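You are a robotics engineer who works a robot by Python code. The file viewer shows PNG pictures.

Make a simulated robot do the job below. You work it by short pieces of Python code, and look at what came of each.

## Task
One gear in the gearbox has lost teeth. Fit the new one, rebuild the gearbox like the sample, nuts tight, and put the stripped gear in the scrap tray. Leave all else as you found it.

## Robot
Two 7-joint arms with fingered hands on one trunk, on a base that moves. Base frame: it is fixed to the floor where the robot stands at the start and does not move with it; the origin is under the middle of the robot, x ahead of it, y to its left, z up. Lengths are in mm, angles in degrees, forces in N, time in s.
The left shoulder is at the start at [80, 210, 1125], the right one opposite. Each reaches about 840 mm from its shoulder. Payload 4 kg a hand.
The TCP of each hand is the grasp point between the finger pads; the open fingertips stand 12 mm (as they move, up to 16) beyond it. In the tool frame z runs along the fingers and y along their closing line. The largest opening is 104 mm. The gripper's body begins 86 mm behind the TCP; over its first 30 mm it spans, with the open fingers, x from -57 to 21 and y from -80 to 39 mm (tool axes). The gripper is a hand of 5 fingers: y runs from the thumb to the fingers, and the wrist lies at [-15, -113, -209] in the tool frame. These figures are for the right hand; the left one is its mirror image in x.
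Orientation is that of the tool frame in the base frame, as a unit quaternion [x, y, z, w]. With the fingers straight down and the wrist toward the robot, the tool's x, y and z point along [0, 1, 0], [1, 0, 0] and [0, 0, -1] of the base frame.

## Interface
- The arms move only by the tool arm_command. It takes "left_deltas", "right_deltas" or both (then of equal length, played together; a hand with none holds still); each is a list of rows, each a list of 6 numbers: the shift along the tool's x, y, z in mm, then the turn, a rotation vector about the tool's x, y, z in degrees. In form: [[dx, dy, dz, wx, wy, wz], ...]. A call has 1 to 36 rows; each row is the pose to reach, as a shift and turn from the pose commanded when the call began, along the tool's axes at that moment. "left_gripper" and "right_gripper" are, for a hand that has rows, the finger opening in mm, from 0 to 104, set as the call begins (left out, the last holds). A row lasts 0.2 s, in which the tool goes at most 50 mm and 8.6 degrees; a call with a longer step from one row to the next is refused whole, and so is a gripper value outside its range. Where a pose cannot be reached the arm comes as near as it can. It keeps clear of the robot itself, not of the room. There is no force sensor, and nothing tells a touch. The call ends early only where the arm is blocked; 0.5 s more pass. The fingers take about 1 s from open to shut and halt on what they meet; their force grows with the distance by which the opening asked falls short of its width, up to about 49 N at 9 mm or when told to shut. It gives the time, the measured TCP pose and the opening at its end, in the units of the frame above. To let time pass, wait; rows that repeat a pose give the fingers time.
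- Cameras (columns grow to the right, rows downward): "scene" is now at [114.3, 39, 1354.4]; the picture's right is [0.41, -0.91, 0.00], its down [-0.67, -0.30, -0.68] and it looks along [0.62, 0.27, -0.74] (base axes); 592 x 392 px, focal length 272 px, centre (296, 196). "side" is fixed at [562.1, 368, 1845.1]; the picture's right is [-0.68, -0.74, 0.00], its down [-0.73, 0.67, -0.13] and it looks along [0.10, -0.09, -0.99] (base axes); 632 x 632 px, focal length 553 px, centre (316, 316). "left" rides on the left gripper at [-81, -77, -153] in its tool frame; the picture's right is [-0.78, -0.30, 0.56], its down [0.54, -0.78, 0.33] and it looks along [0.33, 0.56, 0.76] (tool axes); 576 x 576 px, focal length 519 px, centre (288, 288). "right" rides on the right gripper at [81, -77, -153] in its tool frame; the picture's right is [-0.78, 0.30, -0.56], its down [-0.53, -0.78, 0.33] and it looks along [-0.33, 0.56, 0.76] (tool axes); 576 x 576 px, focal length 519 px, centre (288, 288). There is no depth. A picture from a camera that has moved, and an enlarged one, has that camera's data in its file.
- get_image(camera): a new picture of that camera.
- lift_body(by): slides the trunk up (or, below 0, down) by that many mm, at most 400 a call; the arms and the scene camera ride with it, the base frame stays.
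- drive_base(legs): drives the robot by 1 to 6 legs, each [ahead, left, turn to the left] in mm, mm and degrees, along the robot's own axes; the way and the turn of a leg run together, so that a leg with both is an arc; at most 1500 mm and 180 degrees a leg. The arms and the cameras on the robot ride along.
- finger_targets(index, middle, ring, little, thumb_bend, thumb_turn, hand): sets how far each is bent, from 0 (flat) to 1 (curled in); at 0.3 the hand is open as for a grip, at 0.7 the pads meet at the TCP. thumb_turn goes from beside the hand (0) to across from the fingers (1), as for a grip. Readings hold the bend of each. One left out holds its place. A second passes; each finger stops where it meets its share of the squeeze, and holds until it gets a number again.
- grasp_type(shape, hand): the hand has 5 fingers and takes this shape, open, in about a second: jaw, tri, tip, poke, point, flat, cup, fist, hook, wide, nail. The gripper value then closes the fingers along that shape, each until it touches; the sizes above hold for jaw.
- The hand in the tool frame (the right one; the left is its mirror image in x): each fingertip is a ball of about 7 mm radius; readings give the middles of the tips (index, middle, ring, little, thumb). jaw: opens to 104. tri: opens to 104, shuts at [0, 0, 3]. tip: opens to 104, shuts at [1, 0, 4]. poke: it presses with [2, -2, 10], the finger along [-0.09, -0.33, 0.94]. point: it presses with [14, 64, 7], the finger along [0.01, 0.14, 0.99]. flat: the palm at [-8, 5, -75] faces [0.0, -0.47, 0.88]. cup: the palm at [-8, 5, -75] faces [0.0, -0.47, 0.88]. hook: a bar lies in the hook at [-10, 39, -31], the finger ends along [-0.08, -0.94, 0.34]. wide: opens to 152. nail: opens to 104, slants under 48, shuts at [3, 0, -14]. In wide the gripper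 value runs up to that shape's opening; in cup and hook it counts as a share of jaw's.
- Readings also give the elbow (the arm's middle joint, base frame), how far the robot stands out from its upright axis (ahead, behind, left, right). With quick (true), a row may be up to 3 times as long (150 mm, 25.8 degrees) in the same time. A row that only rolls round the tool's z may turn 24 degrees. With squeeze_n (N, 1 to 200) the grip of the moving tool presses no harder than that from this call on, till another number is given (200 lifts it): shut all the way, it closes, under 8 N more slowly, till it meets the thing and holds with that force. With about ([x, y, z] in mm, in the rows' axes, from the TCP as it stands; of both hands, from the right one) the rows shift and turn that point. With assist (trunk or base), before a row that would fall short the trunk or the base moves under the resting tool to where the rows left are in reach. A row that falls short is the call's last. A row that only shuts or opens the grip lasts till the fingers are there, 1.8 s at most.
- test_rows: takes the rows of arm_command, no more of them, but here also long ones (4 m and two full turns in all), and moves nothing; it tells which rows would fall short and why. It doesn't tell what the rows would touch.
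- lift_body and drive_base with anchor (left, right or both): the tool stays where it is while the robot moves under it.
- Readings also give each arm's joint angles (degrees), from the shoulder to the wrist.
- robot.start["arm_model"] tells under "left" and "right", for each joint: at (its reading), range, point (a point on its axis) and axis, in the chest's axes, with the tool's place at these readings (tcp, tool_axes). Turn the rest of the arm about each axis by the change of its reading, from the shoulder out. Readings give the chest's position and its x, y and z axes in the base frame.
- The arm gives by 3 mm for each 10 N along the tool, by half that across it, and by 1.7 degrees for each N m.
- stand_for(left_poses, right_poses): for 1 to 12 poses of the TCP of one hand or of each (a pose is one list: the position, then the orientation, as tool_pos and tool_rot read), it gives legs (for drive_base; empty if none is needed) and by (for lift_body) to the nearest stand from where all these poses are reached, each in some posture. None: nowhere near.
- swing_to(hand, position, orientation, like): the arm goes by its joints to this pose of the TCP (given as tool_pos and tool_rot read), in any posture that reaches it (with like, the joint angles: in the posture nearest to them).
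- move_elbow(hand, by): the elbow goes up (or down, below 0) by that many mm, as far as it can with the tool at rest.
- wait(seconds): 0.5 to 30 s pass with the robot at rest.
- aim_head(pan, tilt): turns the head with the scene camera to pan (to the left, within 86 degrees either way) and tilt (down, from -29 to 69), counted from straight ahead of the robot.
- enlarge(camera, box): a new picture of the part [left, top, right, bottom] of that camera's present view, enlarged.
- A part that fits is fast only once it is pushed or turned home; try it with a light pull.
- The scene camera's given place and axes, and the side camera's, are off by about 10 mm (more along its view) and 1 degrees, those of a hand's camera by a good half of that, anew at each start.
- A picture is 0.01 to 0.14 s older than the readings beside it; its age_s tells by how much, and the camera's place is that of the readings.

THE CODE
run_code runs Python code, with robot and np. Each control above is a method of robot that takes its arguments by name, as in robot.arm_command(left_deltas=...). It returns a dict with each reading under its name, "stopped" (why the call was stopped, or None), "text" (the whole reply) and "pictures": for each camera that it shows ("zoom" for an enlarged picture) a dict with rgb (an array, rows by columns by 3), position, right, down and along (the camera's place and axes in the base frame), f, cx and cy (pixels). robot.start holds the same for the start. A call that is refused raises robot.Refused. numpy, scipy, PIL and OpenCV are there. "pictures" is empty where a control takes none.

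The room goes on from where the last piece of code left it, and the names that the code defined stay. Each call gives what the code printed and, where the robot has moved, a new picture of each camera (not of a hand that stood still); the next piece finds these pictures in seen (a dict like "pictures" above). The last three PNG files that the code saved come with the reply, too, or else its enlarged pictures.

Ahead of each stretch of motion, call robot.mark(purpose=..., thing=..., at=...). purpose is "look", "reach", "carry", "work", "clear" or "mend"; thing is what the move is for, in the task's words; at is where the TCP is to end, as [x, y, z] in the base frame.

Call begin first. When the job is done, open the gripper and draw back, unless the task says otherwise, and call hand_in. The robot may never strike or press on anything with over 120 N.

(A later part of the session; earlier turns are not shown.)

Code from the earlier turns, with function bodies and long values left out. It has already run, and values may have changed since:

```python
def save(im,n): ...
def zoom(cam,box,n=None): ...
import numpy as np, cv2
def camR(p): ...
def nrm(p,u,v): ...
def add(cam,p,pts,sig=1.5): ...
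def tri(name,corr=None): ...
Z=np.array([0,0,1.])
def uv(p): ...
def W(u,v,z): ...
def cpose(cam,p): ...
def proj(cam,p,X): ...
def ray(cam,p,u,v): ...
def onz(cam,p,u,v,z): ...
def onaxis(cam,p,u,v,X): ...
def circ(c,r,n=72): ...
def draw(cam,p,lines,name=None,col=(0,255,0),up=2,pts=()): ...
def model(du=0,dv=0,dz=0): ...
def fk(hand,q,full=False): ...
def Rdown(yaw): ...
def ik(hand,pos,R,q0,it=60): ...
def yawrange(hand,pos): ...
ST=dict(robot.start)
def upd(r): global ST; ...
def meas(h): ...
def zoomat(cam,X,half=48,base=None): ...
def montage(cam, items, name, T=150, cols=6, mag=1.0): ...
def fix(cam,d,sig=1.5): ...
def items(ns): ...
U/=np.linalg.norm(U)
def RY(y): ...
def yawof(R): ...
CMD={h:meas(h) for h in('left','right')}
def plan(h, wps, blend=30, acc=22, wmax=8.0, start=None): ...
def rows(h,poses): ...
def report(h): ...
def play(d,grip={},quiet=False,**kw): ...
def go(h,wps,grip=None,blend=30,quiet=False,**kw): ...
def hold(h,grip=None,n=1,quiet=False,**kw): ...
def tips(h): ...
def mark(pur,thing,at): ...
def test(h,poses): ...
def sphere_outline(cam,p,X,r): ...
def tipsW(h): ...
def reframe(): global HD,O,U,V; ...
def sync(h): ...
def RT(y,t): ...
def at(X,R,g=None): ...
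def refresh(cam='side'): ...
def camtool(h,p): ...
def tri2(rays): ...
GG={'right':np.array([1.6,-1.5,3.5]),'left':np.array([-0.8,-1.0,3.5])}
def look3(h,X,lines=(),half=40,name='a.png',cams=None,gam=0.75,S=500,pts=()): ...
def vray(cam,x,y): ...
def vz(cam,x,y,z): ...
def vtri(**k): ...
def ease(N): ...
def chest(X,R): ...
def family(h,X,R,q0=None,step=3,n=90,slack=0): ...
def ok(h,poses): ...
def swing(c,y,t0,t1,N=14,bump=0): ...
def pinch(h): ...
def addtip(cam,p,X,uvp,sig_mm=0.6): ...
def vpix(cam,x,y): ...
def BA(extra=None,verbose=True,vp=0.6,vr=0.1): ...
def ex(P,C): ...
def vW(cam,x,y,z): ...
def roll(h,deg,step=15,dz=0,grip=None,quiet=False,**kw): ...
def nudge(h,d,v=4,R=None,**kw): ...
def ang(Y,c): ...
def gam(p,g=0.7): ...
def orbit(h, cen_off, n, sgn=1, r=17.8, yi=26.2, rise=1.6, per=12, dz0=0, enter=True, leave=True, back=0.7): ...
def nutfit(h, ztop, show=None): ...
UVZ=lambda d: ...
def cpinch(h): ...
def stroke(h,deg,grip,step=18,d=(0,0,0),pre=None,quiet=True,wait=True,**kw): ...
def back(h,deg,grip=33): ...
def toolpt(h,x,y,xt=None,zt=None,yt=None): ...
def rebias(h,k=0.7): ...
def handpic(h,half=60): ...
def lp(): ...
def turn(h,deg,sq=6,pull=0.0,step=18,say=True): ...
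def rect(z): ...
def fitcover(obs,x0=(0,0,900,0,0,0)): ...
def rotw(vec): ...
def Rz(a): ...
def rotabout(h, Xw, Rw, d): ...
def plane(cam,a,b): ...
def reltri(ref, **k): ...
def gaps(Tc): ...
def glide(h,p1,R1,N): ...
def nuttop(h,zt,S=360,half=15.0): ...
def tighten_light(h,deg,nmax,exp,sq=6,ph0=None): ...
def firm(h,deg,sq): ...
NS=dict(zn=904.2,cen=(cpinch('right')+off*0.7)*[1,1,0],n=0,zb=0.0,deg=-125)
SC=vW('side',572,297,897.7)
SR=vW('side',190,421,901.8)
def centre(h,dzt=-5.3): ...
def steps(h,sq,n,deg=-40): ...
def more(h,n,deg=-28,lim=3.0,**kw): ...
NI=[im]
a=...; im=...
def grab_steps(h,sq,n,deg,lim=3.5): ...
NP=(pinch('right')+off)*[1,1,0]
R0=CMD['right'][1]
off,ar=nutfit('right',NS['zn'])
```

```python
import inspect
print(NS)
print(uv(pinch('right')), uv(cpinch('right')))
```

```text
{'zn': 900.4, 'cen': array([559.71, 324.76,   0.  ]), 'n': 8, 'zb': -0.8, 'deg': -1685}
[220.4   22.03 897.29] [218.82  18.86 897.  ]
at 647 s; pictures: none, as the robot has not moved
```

```python
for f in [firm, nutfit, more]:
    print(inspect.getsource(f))
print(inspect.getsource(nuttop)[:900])
print(tips('right'), ST['right_gripper_width'], yawof(CMD['right'][1]))
look3('right',W(218,19.5,899),half=45)
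```

```text
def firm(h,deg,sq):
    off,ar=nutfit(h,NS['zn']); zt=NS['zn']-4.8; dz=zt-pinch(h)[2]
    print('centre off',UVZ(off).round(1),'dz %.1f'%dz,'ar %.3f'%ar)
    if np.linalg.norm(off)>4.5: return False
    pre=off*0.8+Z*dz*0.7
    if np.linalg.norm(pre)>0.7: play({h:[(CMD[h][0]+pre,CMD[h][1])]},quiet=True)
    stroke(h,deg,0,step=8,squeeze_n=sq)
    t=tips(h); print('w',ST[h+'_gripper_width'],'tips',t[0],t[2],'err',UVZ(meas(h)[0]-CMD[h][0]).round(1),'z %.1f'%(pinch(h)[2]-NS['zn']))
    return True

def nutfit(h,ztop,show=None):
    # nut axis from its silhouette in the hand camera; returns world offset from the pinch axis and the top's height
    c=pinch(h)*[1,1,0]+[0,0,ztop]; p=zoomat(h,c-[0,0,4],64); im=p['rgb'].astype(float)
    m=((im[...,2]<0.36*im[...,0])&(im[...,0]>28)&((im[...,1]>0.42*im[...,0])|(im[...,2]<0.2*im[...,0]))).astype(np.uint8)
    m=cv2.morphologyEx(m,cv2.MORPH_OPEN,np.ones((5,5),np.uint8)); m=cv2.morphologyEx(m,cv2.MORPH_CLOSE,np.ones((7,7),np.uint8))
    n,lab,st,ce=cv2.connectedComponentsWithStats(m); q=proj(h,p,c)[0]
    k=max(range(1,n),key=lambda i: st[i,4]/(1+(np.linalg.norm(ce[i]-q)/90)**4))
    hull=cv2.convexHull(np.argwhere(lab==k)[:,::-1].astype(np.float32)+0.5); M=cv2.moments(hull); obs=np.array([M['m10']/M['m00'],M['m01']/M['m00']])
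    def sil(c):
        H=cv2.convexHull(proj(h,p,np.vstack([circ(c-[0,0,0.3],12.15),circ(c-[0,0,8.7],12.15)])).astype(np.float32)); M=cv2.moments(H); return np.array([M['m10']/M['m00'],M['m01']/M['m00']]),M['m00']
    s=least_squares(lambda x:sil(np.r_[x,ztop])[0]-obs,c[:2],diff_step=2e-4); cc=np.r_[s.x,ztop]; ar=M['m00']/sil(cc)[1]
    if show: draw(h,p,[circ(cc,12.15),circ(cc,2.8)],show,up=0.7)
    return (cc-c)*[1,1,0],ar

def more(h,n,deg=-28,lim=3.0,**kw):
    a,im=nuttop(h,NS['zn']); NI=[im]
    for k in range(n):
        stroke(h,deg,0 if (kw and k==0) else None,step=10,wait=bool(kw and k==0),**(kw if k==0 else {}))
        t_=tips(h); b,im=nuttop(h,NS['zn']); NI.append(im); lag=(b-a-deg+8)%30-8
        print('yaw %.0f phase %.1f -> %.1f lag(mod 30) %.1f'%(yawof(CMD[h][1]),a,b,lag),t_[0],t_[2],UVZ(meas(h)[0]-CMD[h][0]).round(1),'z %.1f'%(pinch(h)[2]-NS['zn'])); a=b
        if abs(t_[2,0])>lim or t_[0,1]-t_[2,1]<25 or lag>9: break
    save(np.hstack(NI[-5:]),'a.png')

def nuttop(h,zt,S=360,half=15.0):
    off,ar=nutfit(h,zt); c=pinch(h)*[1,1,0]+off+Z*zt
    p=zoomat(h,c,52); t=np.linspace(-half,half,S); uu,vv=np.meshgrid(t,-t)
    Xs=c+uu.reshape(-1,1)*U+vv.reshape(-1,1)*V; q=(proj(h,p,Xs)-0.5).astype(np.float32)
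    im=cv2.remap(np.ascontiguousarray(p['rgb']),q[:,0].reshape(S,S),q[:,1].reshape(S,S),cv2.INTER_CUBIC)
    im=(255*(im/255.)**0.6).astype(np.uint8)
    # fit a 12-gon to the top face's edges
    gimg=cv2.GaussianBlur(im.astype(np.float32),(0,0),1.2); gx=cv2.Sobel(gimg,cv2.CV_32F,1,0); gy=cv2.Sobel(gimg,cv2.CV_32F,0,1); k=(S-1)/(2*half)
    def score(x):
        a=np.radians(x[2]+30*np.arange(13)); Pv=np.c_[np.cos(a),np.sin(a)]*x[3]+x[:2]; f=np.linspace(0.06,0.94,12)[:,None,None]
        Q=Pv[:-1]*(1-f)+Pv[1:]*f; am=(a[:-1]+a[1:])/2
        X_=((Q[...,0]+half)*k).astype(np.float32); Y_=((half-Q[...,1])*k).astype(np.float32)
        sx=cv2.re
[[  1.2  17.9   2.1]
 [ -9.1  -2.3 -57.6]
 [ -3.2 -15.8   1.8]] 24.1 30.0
at 647 s; pictures: a.png
```

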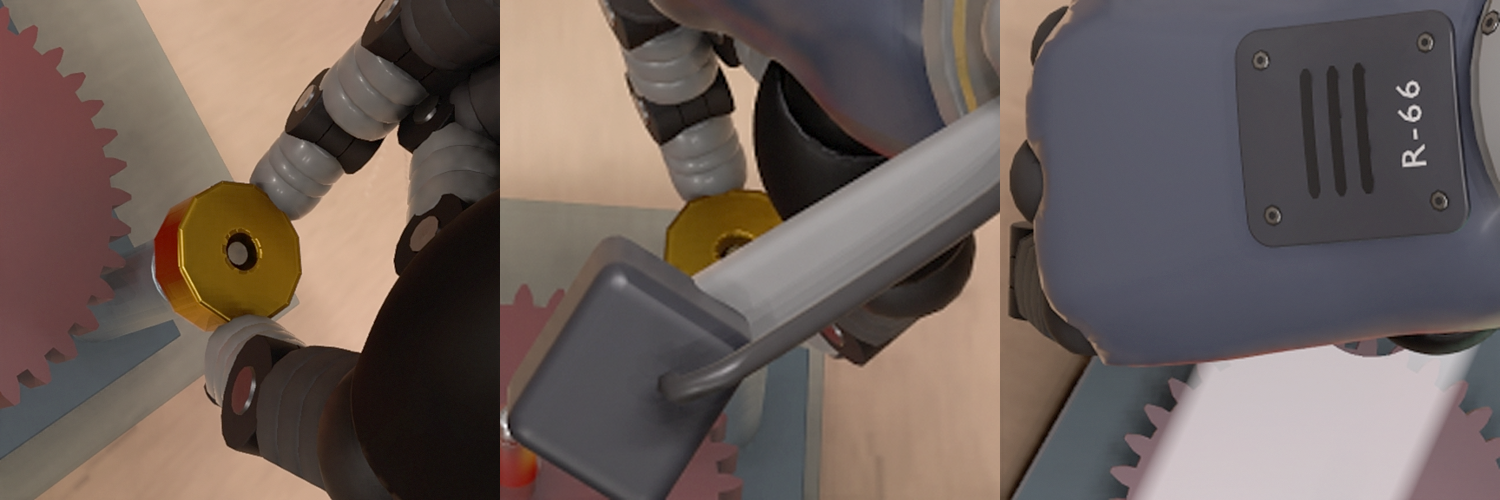

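```python
h='right'
mark('work','nut B (tighten)',CMD[h][0])
off,ar=nutfit(h,NS['zn']); print(UVZ(off),ar, uv(pinch(h)+off))
tgt=(pinch(h)+off)
c=cpinch(h); d=(tgt-c)*[1,1,0]+Z*(896.0-c[2])
print(UVZ(d))
stroke(h,12,34,step=12,d=d*np.array([0.7,0.7,1]))
off,ar=nutfit(h,NS['zn']); print('off',UVZ(off),ar, uv(pinch(h)+off),uv(pinch(h)),uv(cpinch(h)),tips(h))
look3('right',W(218,19.5,899),half=35,cams=['right','scene'])
```

```text
[-3.41 -4.96  0.  ] 1.0651026167457678 [216.99  17.07 897.29]
[-1.82 -1.79 -1.  ]
off [ 0.31 -0.34  0.  ] 1.0879221644342536 [216.76  18.45 896.1 ] [216.46  18.79 896.1 ] [217.54  17.61 896.  ] [[  0.1  23.8   4.2]
 [ -8.6  -4.4 -47.8]
 [ -0.1 -24.9   3.1]]
at 649 s; pictures: scene, right, side, a.png
```

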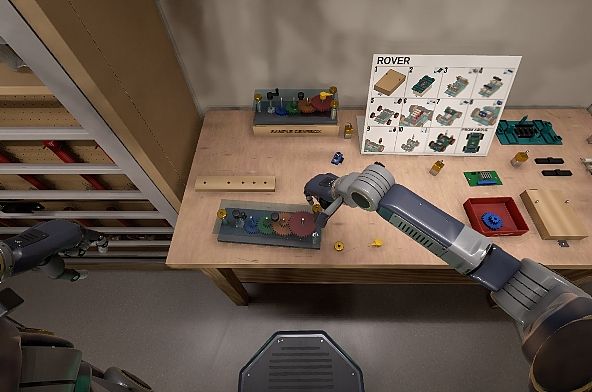

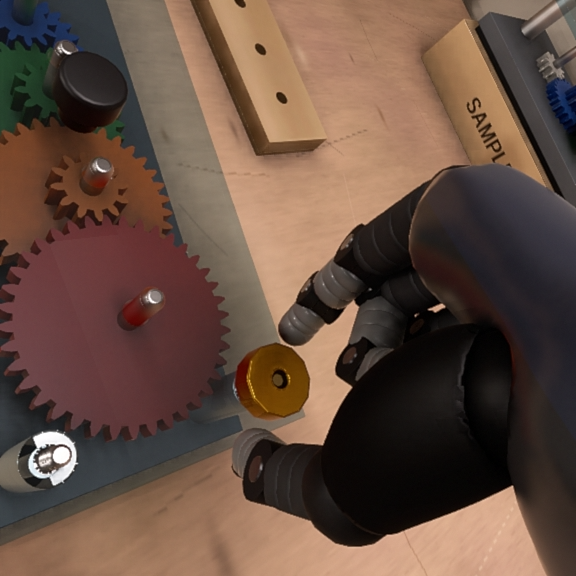

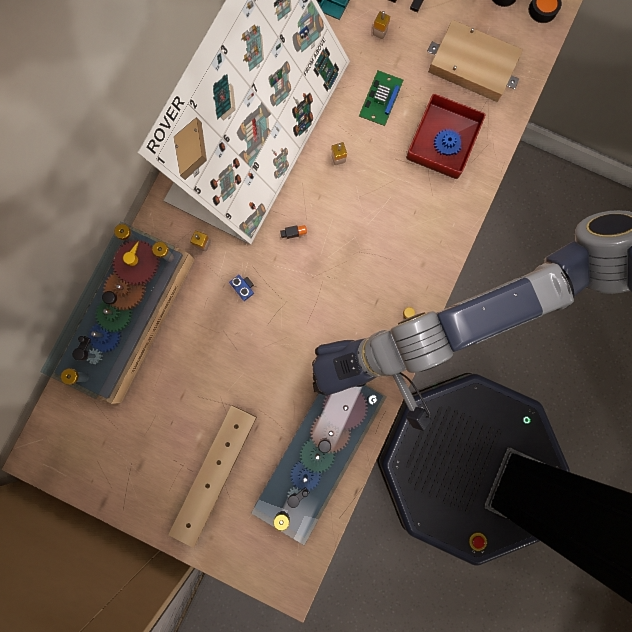

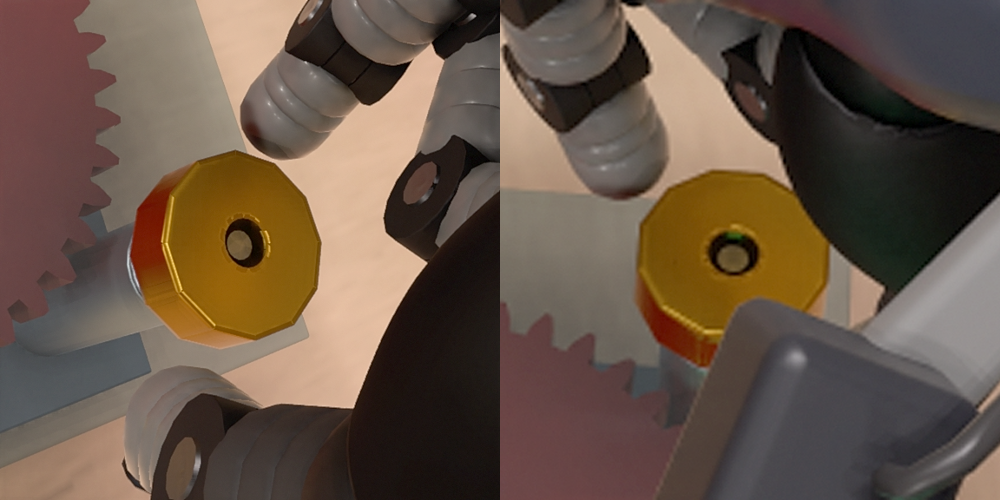

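```python
a0,im0=nuttop(h,NS['zn'])
stroke(h,-20,0,step=8,d=Z*0.4,squeeze_n=12)
t_=tips(h); a1,im1=nuttop(h,NS['zn']); o2,_=nutfit(h,NS['zn'])
print(a0,a1,t_[0],t_[2],'err',UVZ(meas(h)[0]-CMD[h][0]).round(1),uv(pinch(h)),(CMD[h][1].T@o2)[:2].round(1),uv(pinch(h)+o2))
save(np.hstack([im0,im1]),'a.png')
```

```text
10.697866858429485 8.672416658371937 [ 1.6 17.   5. ] [ -3.8 -16.6   1.7] err [-2.6  1.7  0.4] [214.9   19.31 896.8 ] [ 0.8 -1.7] [214.76  17.42 896.8 ]
at 651 s; pictures: scene, right, side, a.png
```

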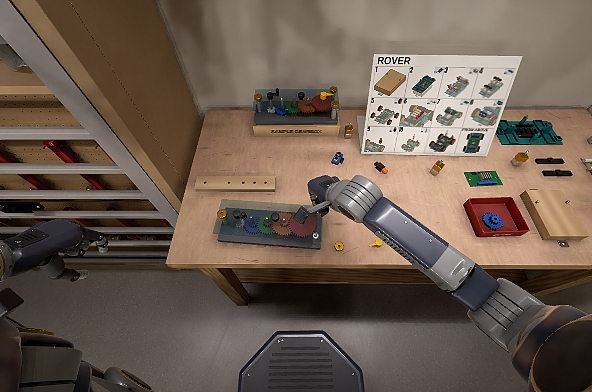

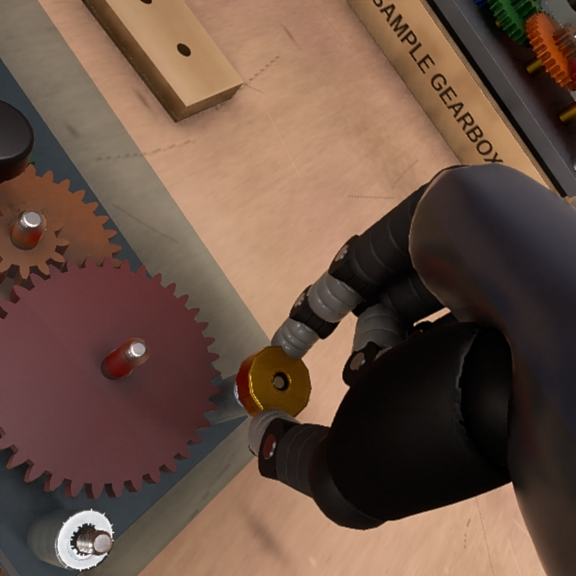

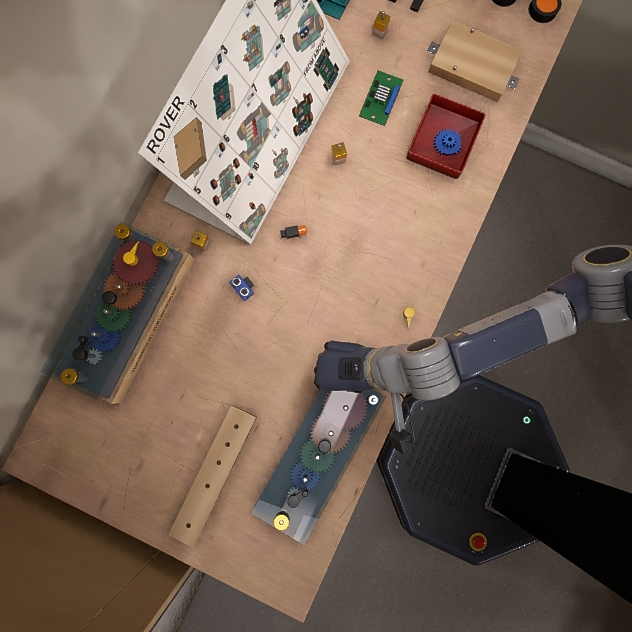

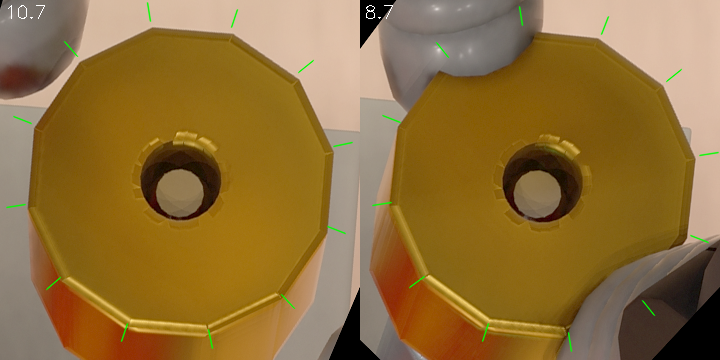

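```python
stroke(h,-16,None,step=8,wait=False,d=Z*0.2)
t_=tips(h); a2,im2=nuttop(h,NS['zn']); o2,_=nutfit(h,NS['zn'])
print(a2,t_[0],t_[2],'err',UVZ(meas(h)[0]-CMD[h][0]).round(1),uv(pinch(h)),(CMD[h][1].T@o2)[:2].round(1),uv(pinch(h)+o2))
save(np.hstack([im0,im1,im2]),'a.png')
```

```text
27.852079889778203 [ 1.6 17.   5. ] [ -1.7 -16.5   1.4] err [-3.   0.8 -0.1] [214.5   18.42 896.5 ] [-1.5 -1.1] [216.15  17.48 896.5 ]
at 652 s; pictures: scene, right, side, a.png
```

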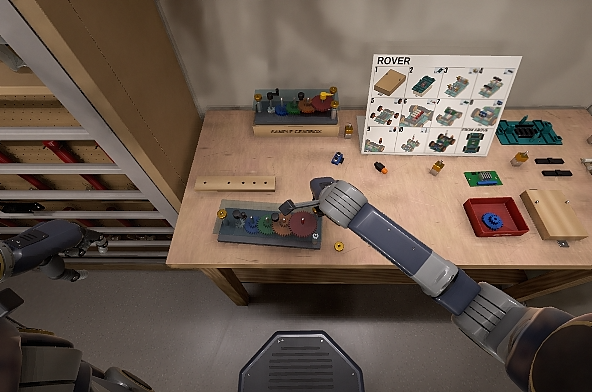

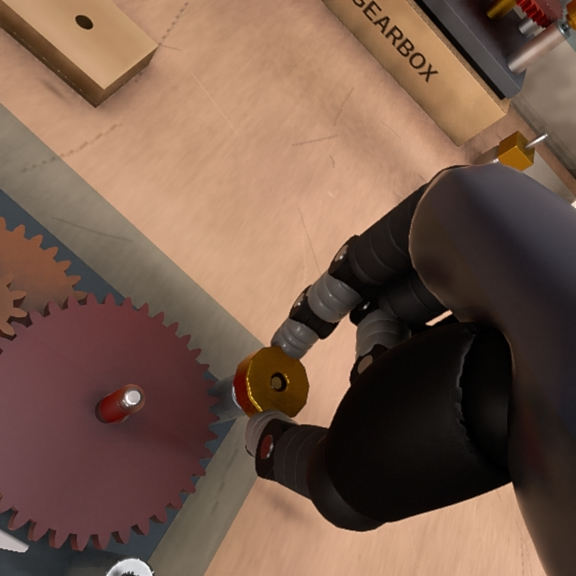

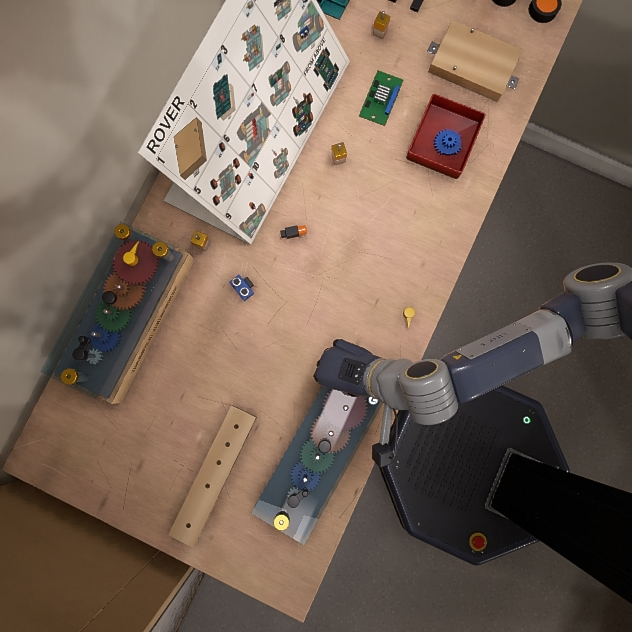

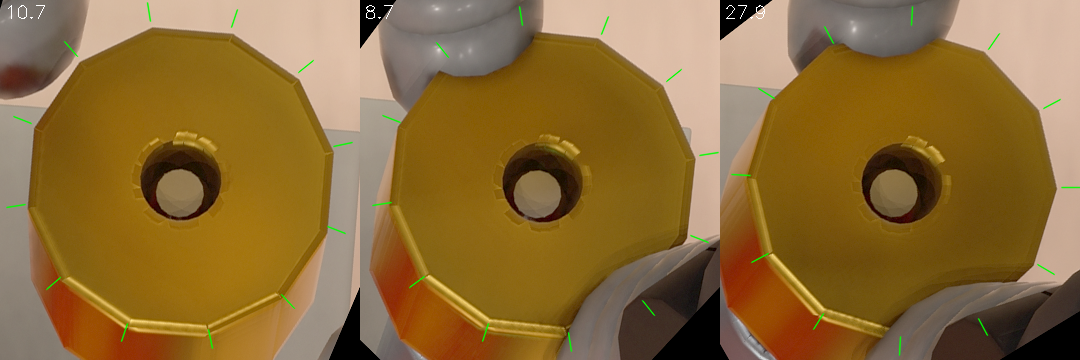

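```python
def steps(h,n,deg=-16,dz=0.0):
    a,im=nuttop(h,NS['zn']); NI=[im]
    for k in range(n):
        stroke(h,deg,None,step=8,wait=False,d=Z*dz)
        t_=tips(h); b,im=nuttop(h,NS['zn']); NI.append(im); o2,_=nutfit(h,NS['zn']); tr=(b-a+24)%30-24
        print('yaw %.0f phase %.1f turned %.1f'%(yawof(CMD[h][1]),b,tr),t_[0],t_[2],'err',UVZ(meas(h)[0]-CMD[h][0]).round(1),'z %.1f'%pinch(h)[2],'in tool',(CMD[h][1].T@o2)[:2].round(1),uv(pinch(h)+o2)[:2]); a=b
        if tr>-3 or abs(t_[0,0]-t_[2,0])>8 or t_[0,1]-t_[2,1]<28: break
    save(np.hstack(NI[-5:]),'a.png')
steps(h,3)
```

```text
yaw -10 phase 18.3 turned -9.4 [-0.8 14.8  4. ] [  1.  -16.3   2.1] err [ 2.6  0.5 -0.1] z 896.5 in tool [ 5.4 -1.6] [214.55  17.5 ]
yaw -26 phase 16.8 turned -1.5 [-0.8 14.8  4. ] [ -2.2 -15.7   1.3] err [ 1.1 -0.5  0.7] z 897.3 in tool [ 5.1 -0.2] [214.07  19.21]
at 654 s; pictures: scene, right, side, a.png
```

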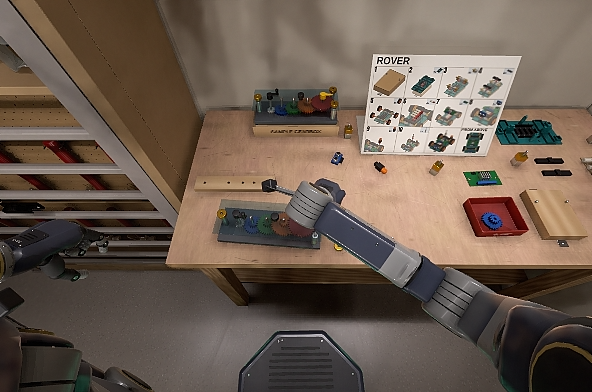

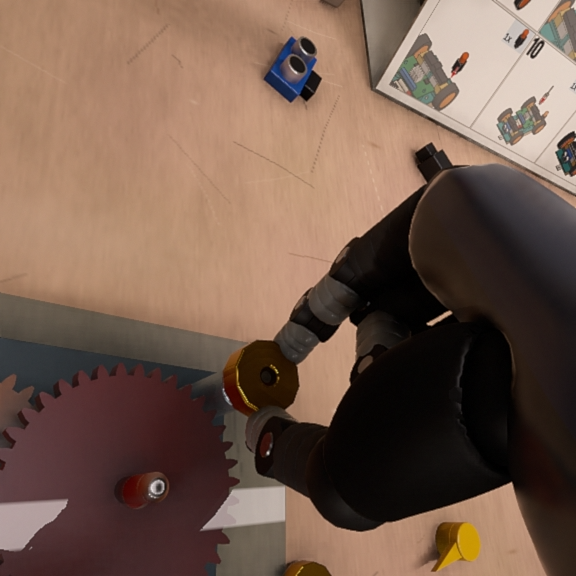

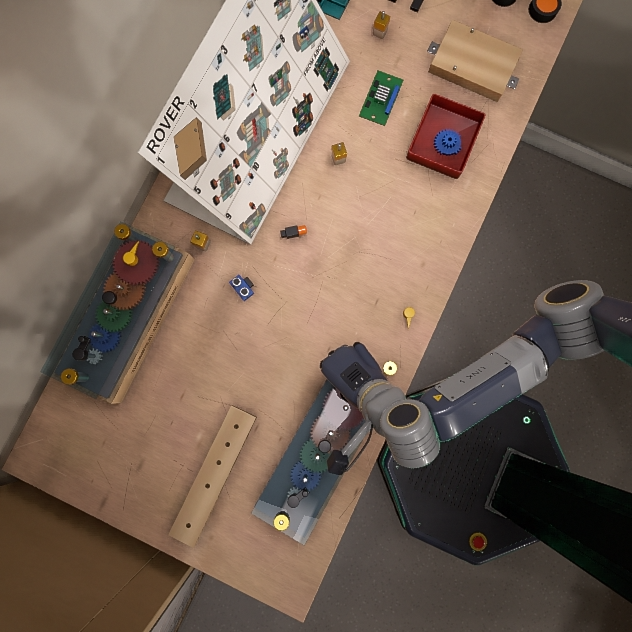

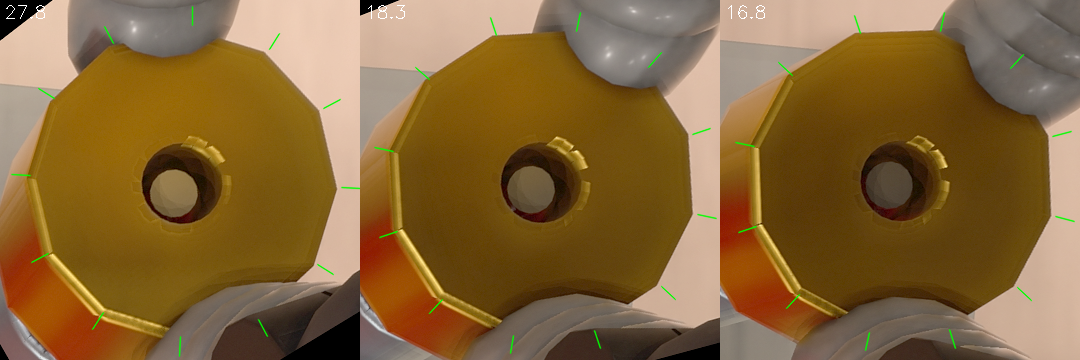

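```python
cB=W(216.0,18.0,0)
c=cpinch(h); d=(cB-c)*[1,1,0]+Z*(896.0-c[2])+U*0.6
stroke(h,100,35,step=20,d=d)
off,ar=nutfit(h,NS['zn']); print('off',UVZ(off),ar, uv(pinch(h)+off),uv(pinch(h)),uv(cpinch(h)),tips(h)[[0,2]],yawof(CMD[h][1]))
a0,im0=nuttop(h,NS['zn']); print(a0)
look3('right',W(216,18,899),half=35,cams=['right','scene'])
```

```text
off [ 2.57 -1.79  0.  ] 1.0732431349202827 [217.85  17.27 897.5 ] [215.27  19.07 897.5 ] [216.6  18.  896. ] [[  0.4  24.1   3.9]
 [ -0.2 -25.9   3. ]] 74.0
18.3922102071905
at 657 s; pictures: scene, right, side, a.png
```

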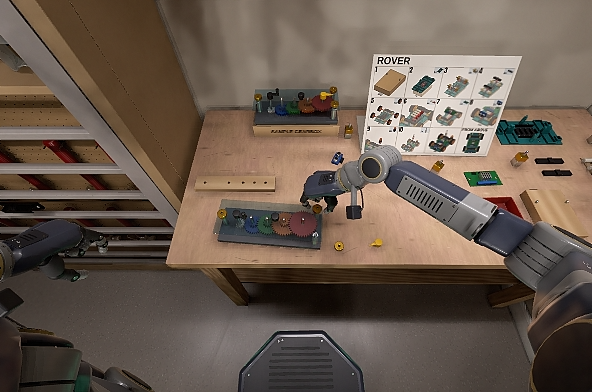

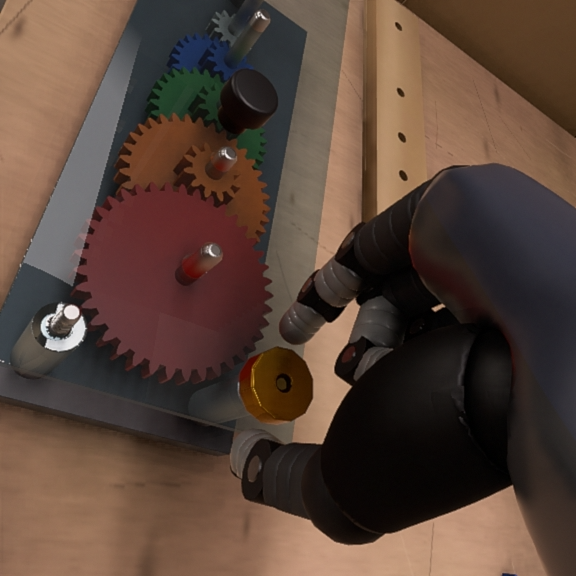

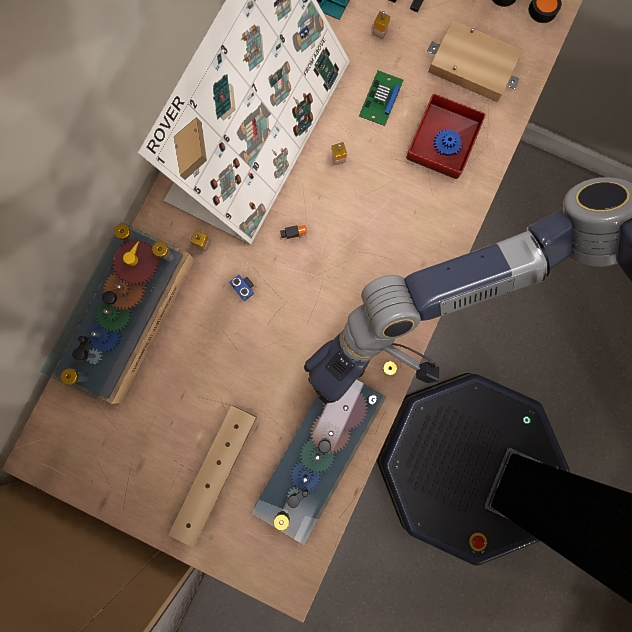

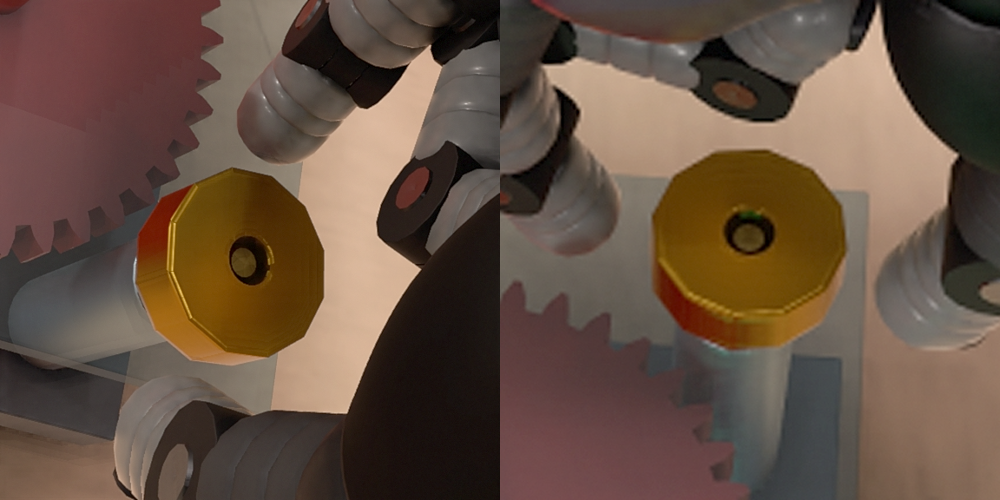

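```python
stroke(h,-18,0,step=8,pre=off*0.4-Z*0.6,d=off*0.35-Z*0.2,squeeze_n=13)
t_=tips(h); a1,im1=nuttop(h,NS['zn']); o2,_=nutfit(h,NS['zn'])
print(a0,a1,t_[0],t_[2],'err',UVZ(meas(h)[0]-CMD[h][0]).round(1),uv(pinch(h)),(CMD[h][1].T@o2)[:2].round(1),uv(pinch(h)+o2))
if abs((CMD[h][1].T@o2)[0])<4: steps(h,2)
```

```text
18.3922102071905 27.413648436802397 [ 4.2 13.9  4.2] [ -0.3 -12.2   4. ] err [-2.1  1.3  1.8] [215.43  18.65 897.6 ] [-0.3 -1.8] [217.05  17.87 897.6 ]
yaw 40 phase 28.3 turned 0.9 [ 4.1 11.9  4.8] [ -6.3 -12.4   2.1] err [-3.5 -0.4 -0.5] z 895.3 in tool [-2. -0.] [215.52  18.22]
at 660 s; pictures: scene, right, side, a.png
```

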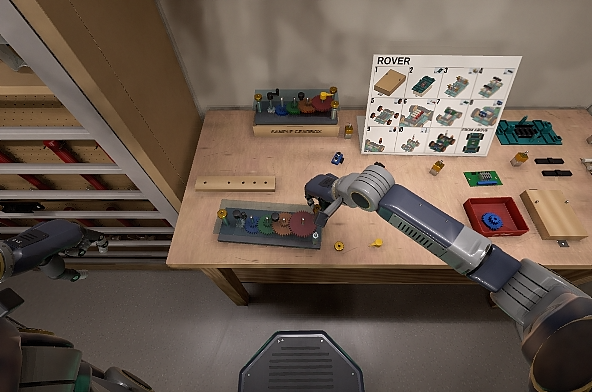

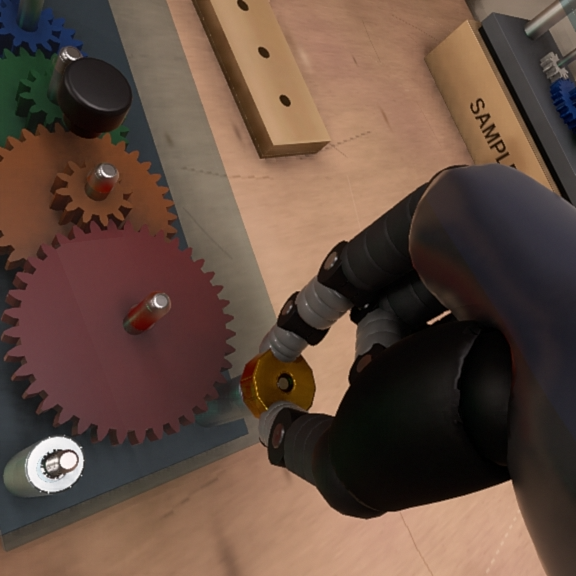

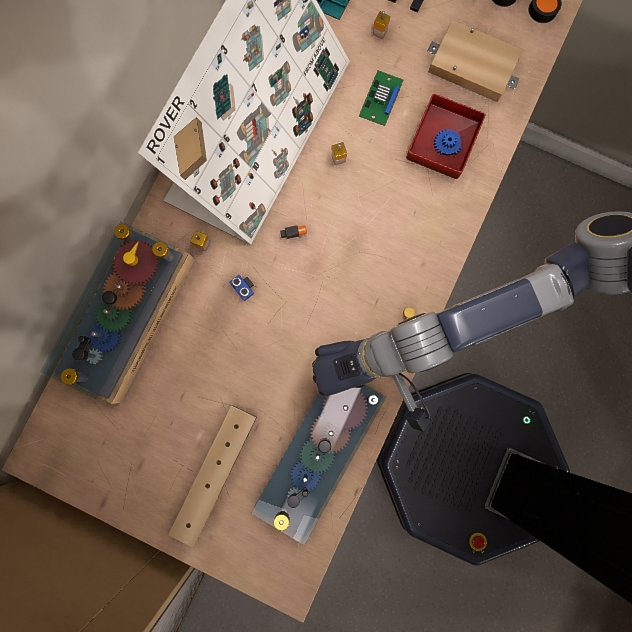

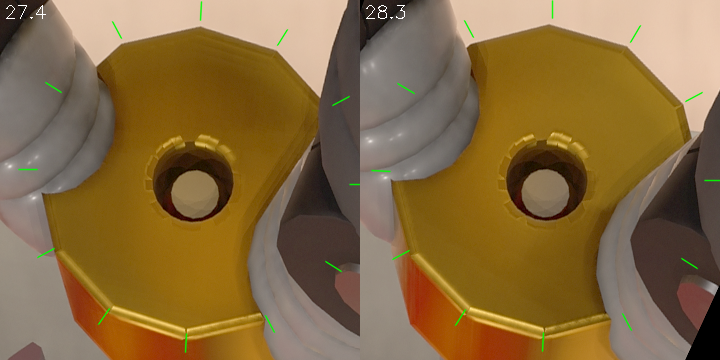

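```python
a3,im3=nuttop(h,NS['zn'],S=720)
def cc(im):
    S=im.shape[0]; k=S//4; x=im[k:3*k,k:3*k].astype(float); x=np.clip((x-np.percentile(x,15))*1.8,0,255).astype(np.uint8); return cv2.resize(x,(500,500),interpolation=cv2.INTER_CUBIC)
save(np.hstack([cc(im0),cc(im1),cc(im3)]),'a.png'); print(a3)
```

```text
28.511614453635296
at 660 s; pictures: a.png
```

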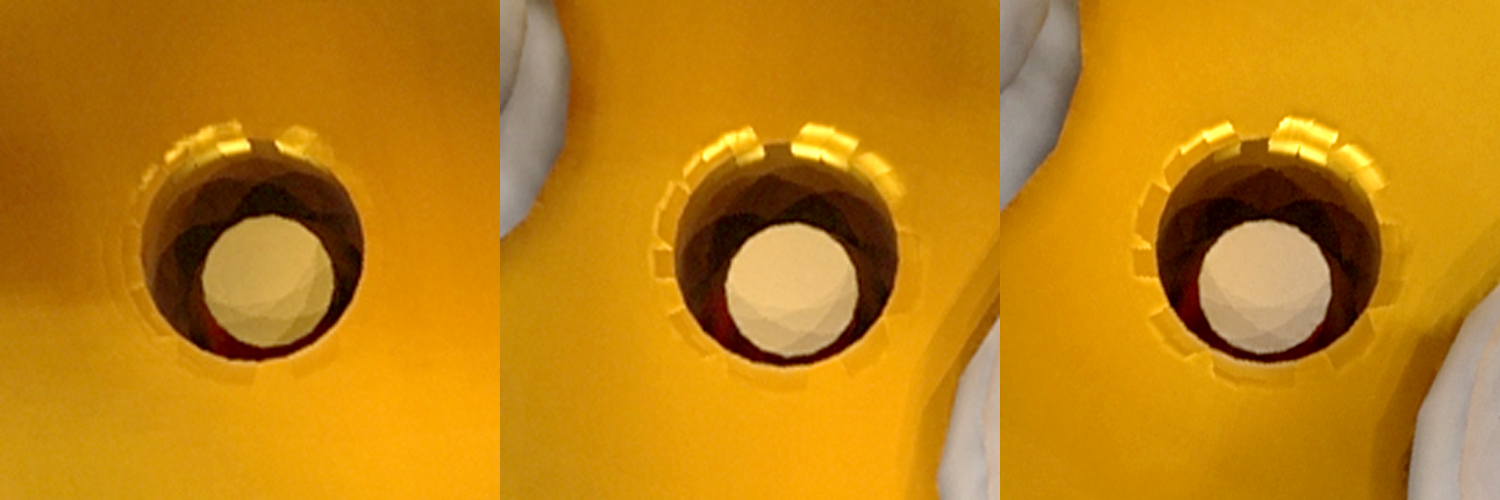

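```python
print([uv(x) for x in tipsW('right')], GG['right'], ST['right_gripper_width'])
print({k:v for k,v in ST.items() if 'right' in k and k not in('right_fingertips',)})
p=robot.get_image(camera='left')['pictures']['left']; print(proj('left',p,W(216,18,897)))
try: look3('right',W(216,18,897),half=35,cams=['right','scene','left'])
except Exception as e: print(e); look3('right',W(216,18,897),half=35,cams=['right','scene'])
```

```text
[array([203.11,  24.22, 894.  ]), array([222.03,  22.32, 955.97]), array([226.82,  12.52, 896.69])] [ 0.6 -0.7  3.5] 9.0
{'right_tool_pos': [556.3, 328.4, 898.8], 'right_tool_rot': [0.243, 0.97, 0.0, -0.002], 'right_gripper_width': 9.0, 'right_shape': 'tip', 'right_bend': [0.65, 1.0, 1.0, 1.0, 0.66, 1.0], 'right_joint angles': [45.7, 39.0, -91.7, 91.9, 33.4, -53.6, 9.6], 'right_elbow': [423.6, -66.6, 1093.8], "right joints allow a turn about the tool's z of": [120.0, -170.0]}
[[ 634.67 -218.82]]
at 660 s; pictures: a.png
```

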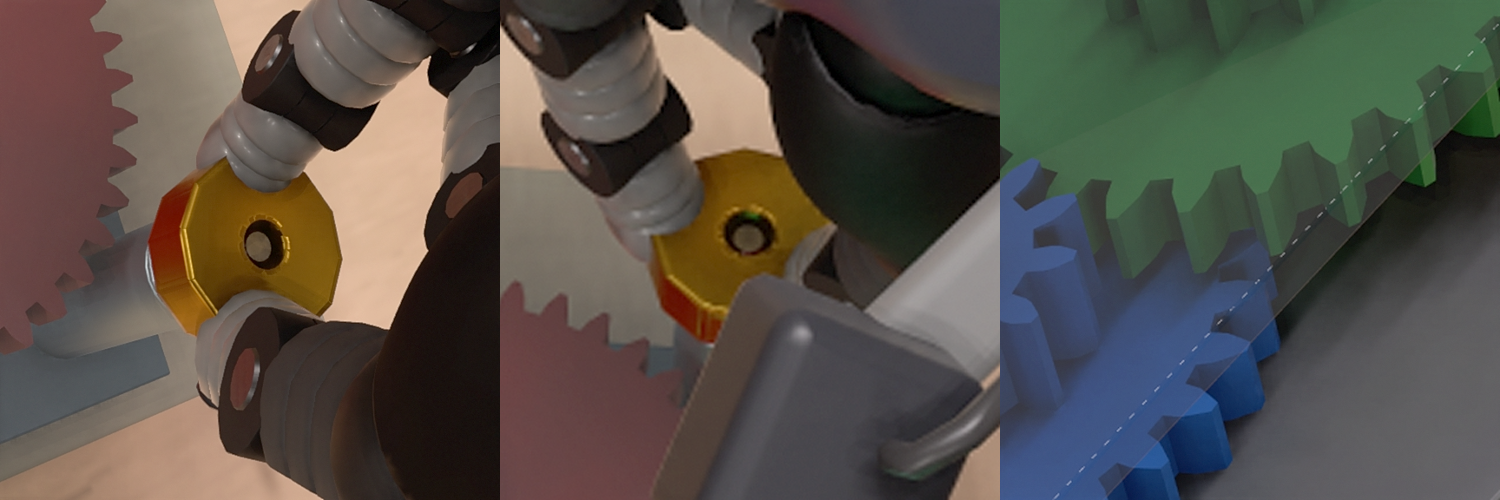

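```python
mark('mend','nut B (regrip on the flats)',CMD[h][0])
c=cpinch(h); d=(W(217.6,17.6,0)-c)*[1,1,0]+Z*(896.3-c[2])
play({h:[CMD[h]]},{h:34},quiet=True)
a0,im0=nuttop(h,NS['zn']); print('phase after opening',a0)
yw=yawof(CMD[h][1]); tgt=min([a0+15+30*k for k in range(-2,6)],key=lambda y:abs(y-88)); print(tgt)
stroke(h,tgt-yw,None,step=20,d=d,wait=False)
off,ar=nutfit(h,NS['zn']); print('off',UVZ(off),(CMD[h][1].T@off).round(1),ar, uv(pinch(h)+off),uv(pinch(h)),uv(cpinch(h)),tips(h)[[0,2]],yawof(CMD[h][1]))
a0,im0=nuttop(h,NS['zn']); print(a0)
look3('right',W(216,18,899),half=35,cams=['right','scene'])
```

```text
phase after opening 1.0499123583950594
76.04991235839506
off [-0.33 -0.03  0.  ] [0.1 0.3 0. ] 1.087758688935315 [216.24  18.76 897.2 ] [216.57  18.79 897.2 ] [217.6  17.6 896.3] [[  0.2  23.6   3.5]
 [ -1.2 -25.    4. ]] 76.04991235839509
0.9424738912233072
at 663 s; pictures: scene, right, side, a.png
```

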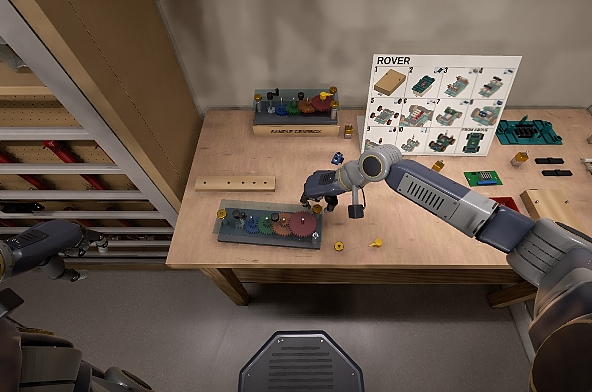

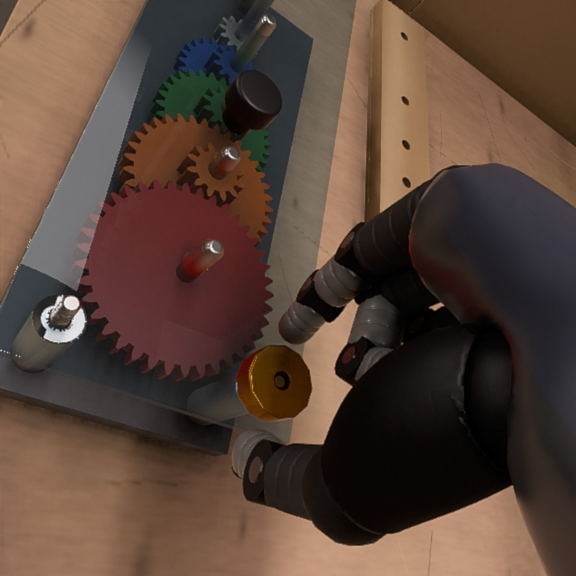

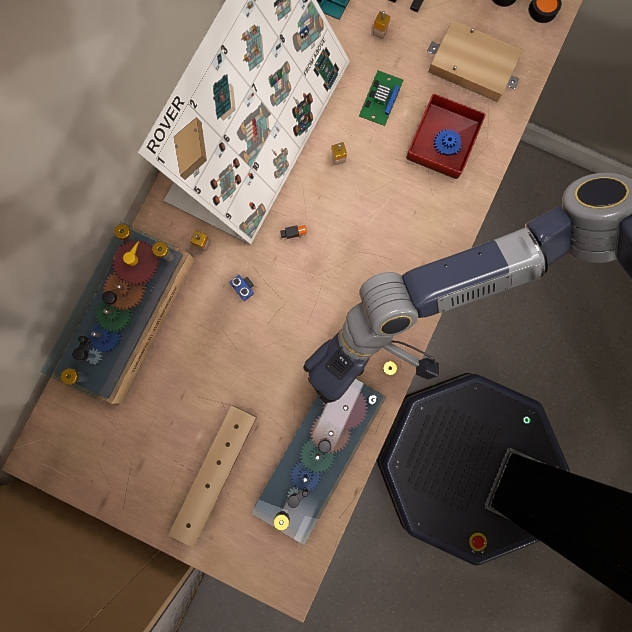

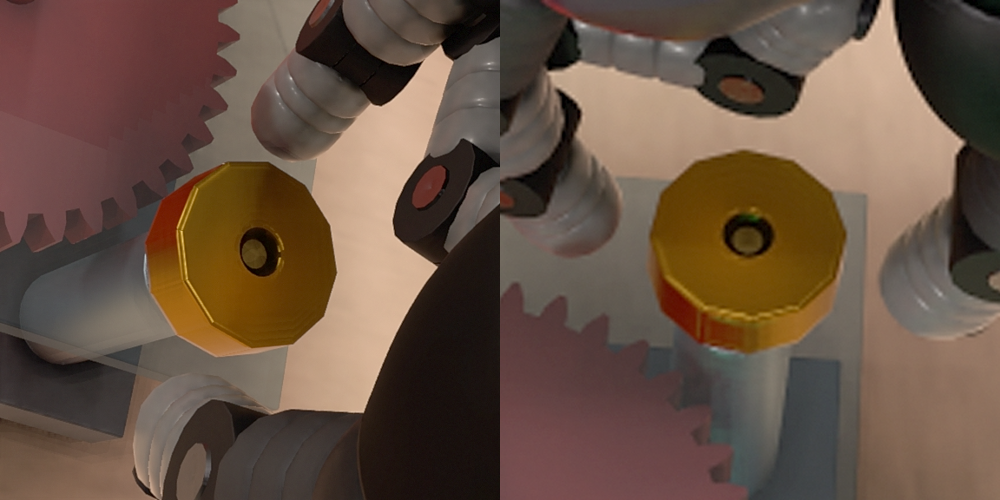

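```python
mark('work','nut B (tighten)',CMD[h][0])
hold(h,0,quiet=True,squeeze_n=7); print(tips(h)[[0,2]])
if tips(h)[0,1]-tips(h)[2,1]>32:
    stroke(h,-18,0,step=8,wait=False,squeeze_n=11)
    t_=tips(h); a1,im1=nuttop(h,NS['zn']); o2,_=nutfit(h,NS['zn'])
    print(a0,a1,t_[0],t_[2],'err',UVZ(meas(h)[0]-CMD[h][0]).round(1),uv(pinch(h)),(CMD[h][1].T@o2)[:2].round(1),uv(pinch(h)+o2))
    if abs((CMD[h][1].T@o2)[0])<4 and t_[0,1]-t_[2,1]>30: steps(h,3)
```

```text
[[  1.1  16.1   3.6]
 [  1.1 -17.3   3.5]]
0.9424738912233072 29.417936932640714 [ 0.1 15.7  3.5] [ -3.9 -16.6   2.2] err [-4.4  0.4 -0.4] [213.16  18.04 895.9 ] [-1.2 -2.9] [216.31  17.55 895.9 ]
yaw 42 phase 20.8 turned -8.6 [ 0.1 15.7  3.5] [ -2.2 -17.9   3.2] err [-3.4  0.5 -0.4] z 895.9 in tool [-0.8 -2.2] [216.34  16.99]
yaw 26 phase 7.2 turned -13.6 [ 0.1 15.7  3.5] [ -1.5 -17.9   3.4] err [-3.6  0.5 -0.6] z 895.7 in tool [-1.1 -0.4] [215.08  18.21]
yaw 10 phase 6.1 turned -1.1 [ 0.1 15.7  3.5] [  0.4 -17.3   2.4] err [ 2.6  2.1 -0.5] z 895.8 in tool [ 6.2 -1. ] [214.27  17.68]
at 668 s; pictures: scene, right, side, a.png
```

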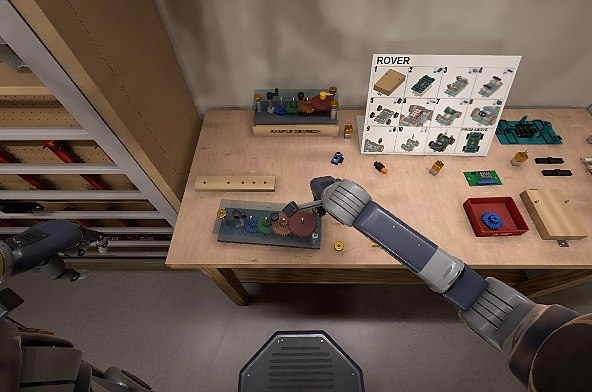

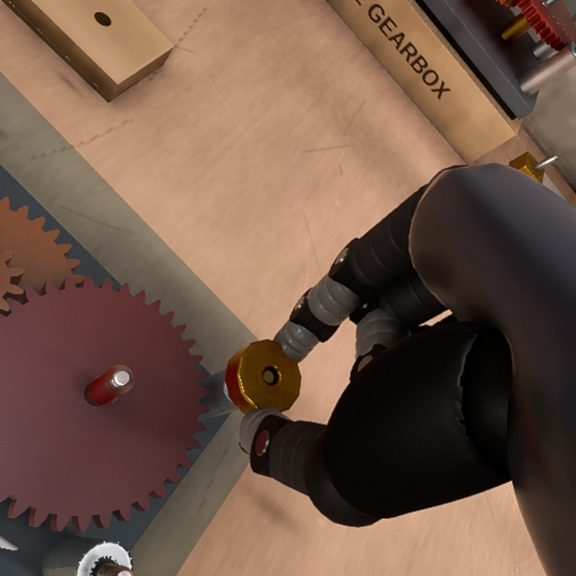

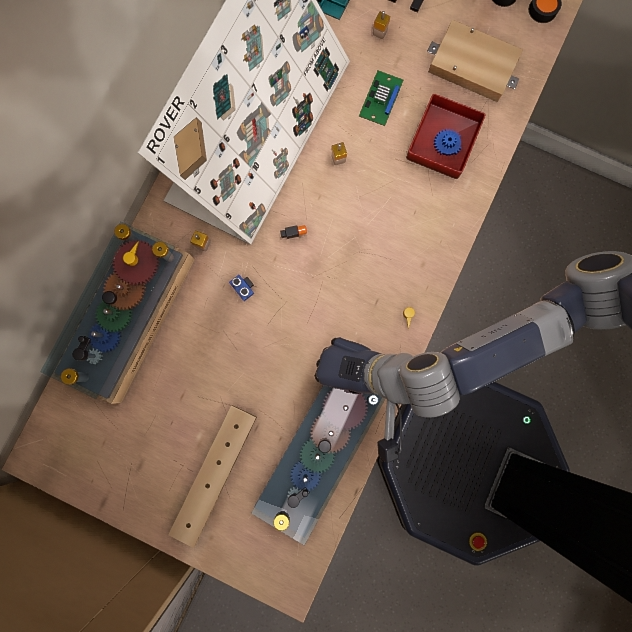

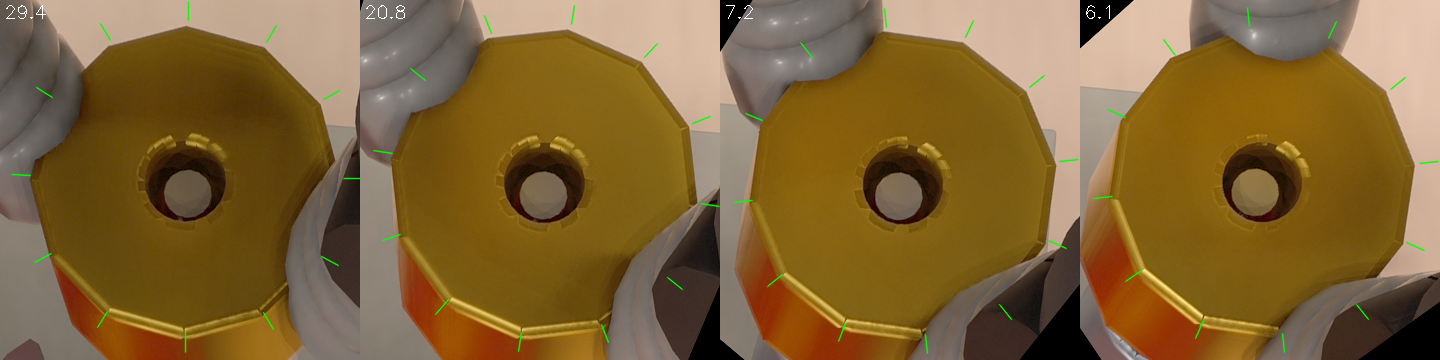

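```python
def tight_stroke(h,cen,ytop=108,yend=26,sq=11,dg=21,zc=896.4,gr=34):
    a0,_=nuttop(h,NS['zn']); yw=yawof(CMD[h][1]); tgt=min([a0+15+30*k for k in range(-6,8)],key=lambda y:abs(y-ytop))
    c=cpinch(h); d=(cen-c)*[1,1,0]+Z*(zc-c[2])
    stroke(h,tgt-yw,gr,step=20,d=d)
    off,ar=nutfit(h,NS['zn']); ot=CMD[h][1].T@off; a0,im0=nuttop(h,NS['zn'])
    print('yaw %.0f in tool'%tgt,ot.round(1),'nut',uv(pinch(h)+off)[:2],'err',UVZ(meas(h)[0]-CMD[h][0]).round(1),'phase %.1f'%a0)
    if abs(ot[0])>3 or abs(ot[1])>4.5: return
    hold(h,0,quiet=True,squeeze_n=7); t_=tips(h); print(t_[0],t_[2])
    if t_[0,1]-t_[2,1]<31: return
    a=a0; NI=[im0]; k=0
    while yawof(CMD[h][1])-dg>yend-6:
        stroke(h,-dg,None if k else 0,step=9,wait=False,**({} if k else dict(squeeze_n=sq)))
        t_=tips(h); b,im=nuttop(h,NS['zn']); NI.append(im); o2,_=nutfit(h,NS['zn']); tr=(b-a+26)%30-26
        print('yaw %.0f phase %.1f turned %.1f'%(yawof(CMD[h][1]),b,tr),t_[0],t_[2],'err',UVZ(meas(h)[0]-CMD[h][0]).round(1),'z %.1f'%pinch(h)[2],'in tool',(CMD[h][1].T@o2)[:2].round(1),uv(pinch(h)+o2)[:2]); a=b; k+=1
        if (k>1 and tr>-3) or abs(t_[0,0]-t_[2,0])>9 or t_[0,1]-t_[2,1]<28: break
    save(np.hstack(NI[-5:]),'a.png')
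tight_stroke(h,W(217.8,17.3,0))
```

```text
yaw 111 in tool [ 4.5 -0.4  0. ] nut [217.41  14.37] err [-2.4  1.1  1.7] phase 6.7
at 671 s; pictures: scene, right, side, 2007_zoom.png, 2009_zoom.png, 2011_zoom.png
```

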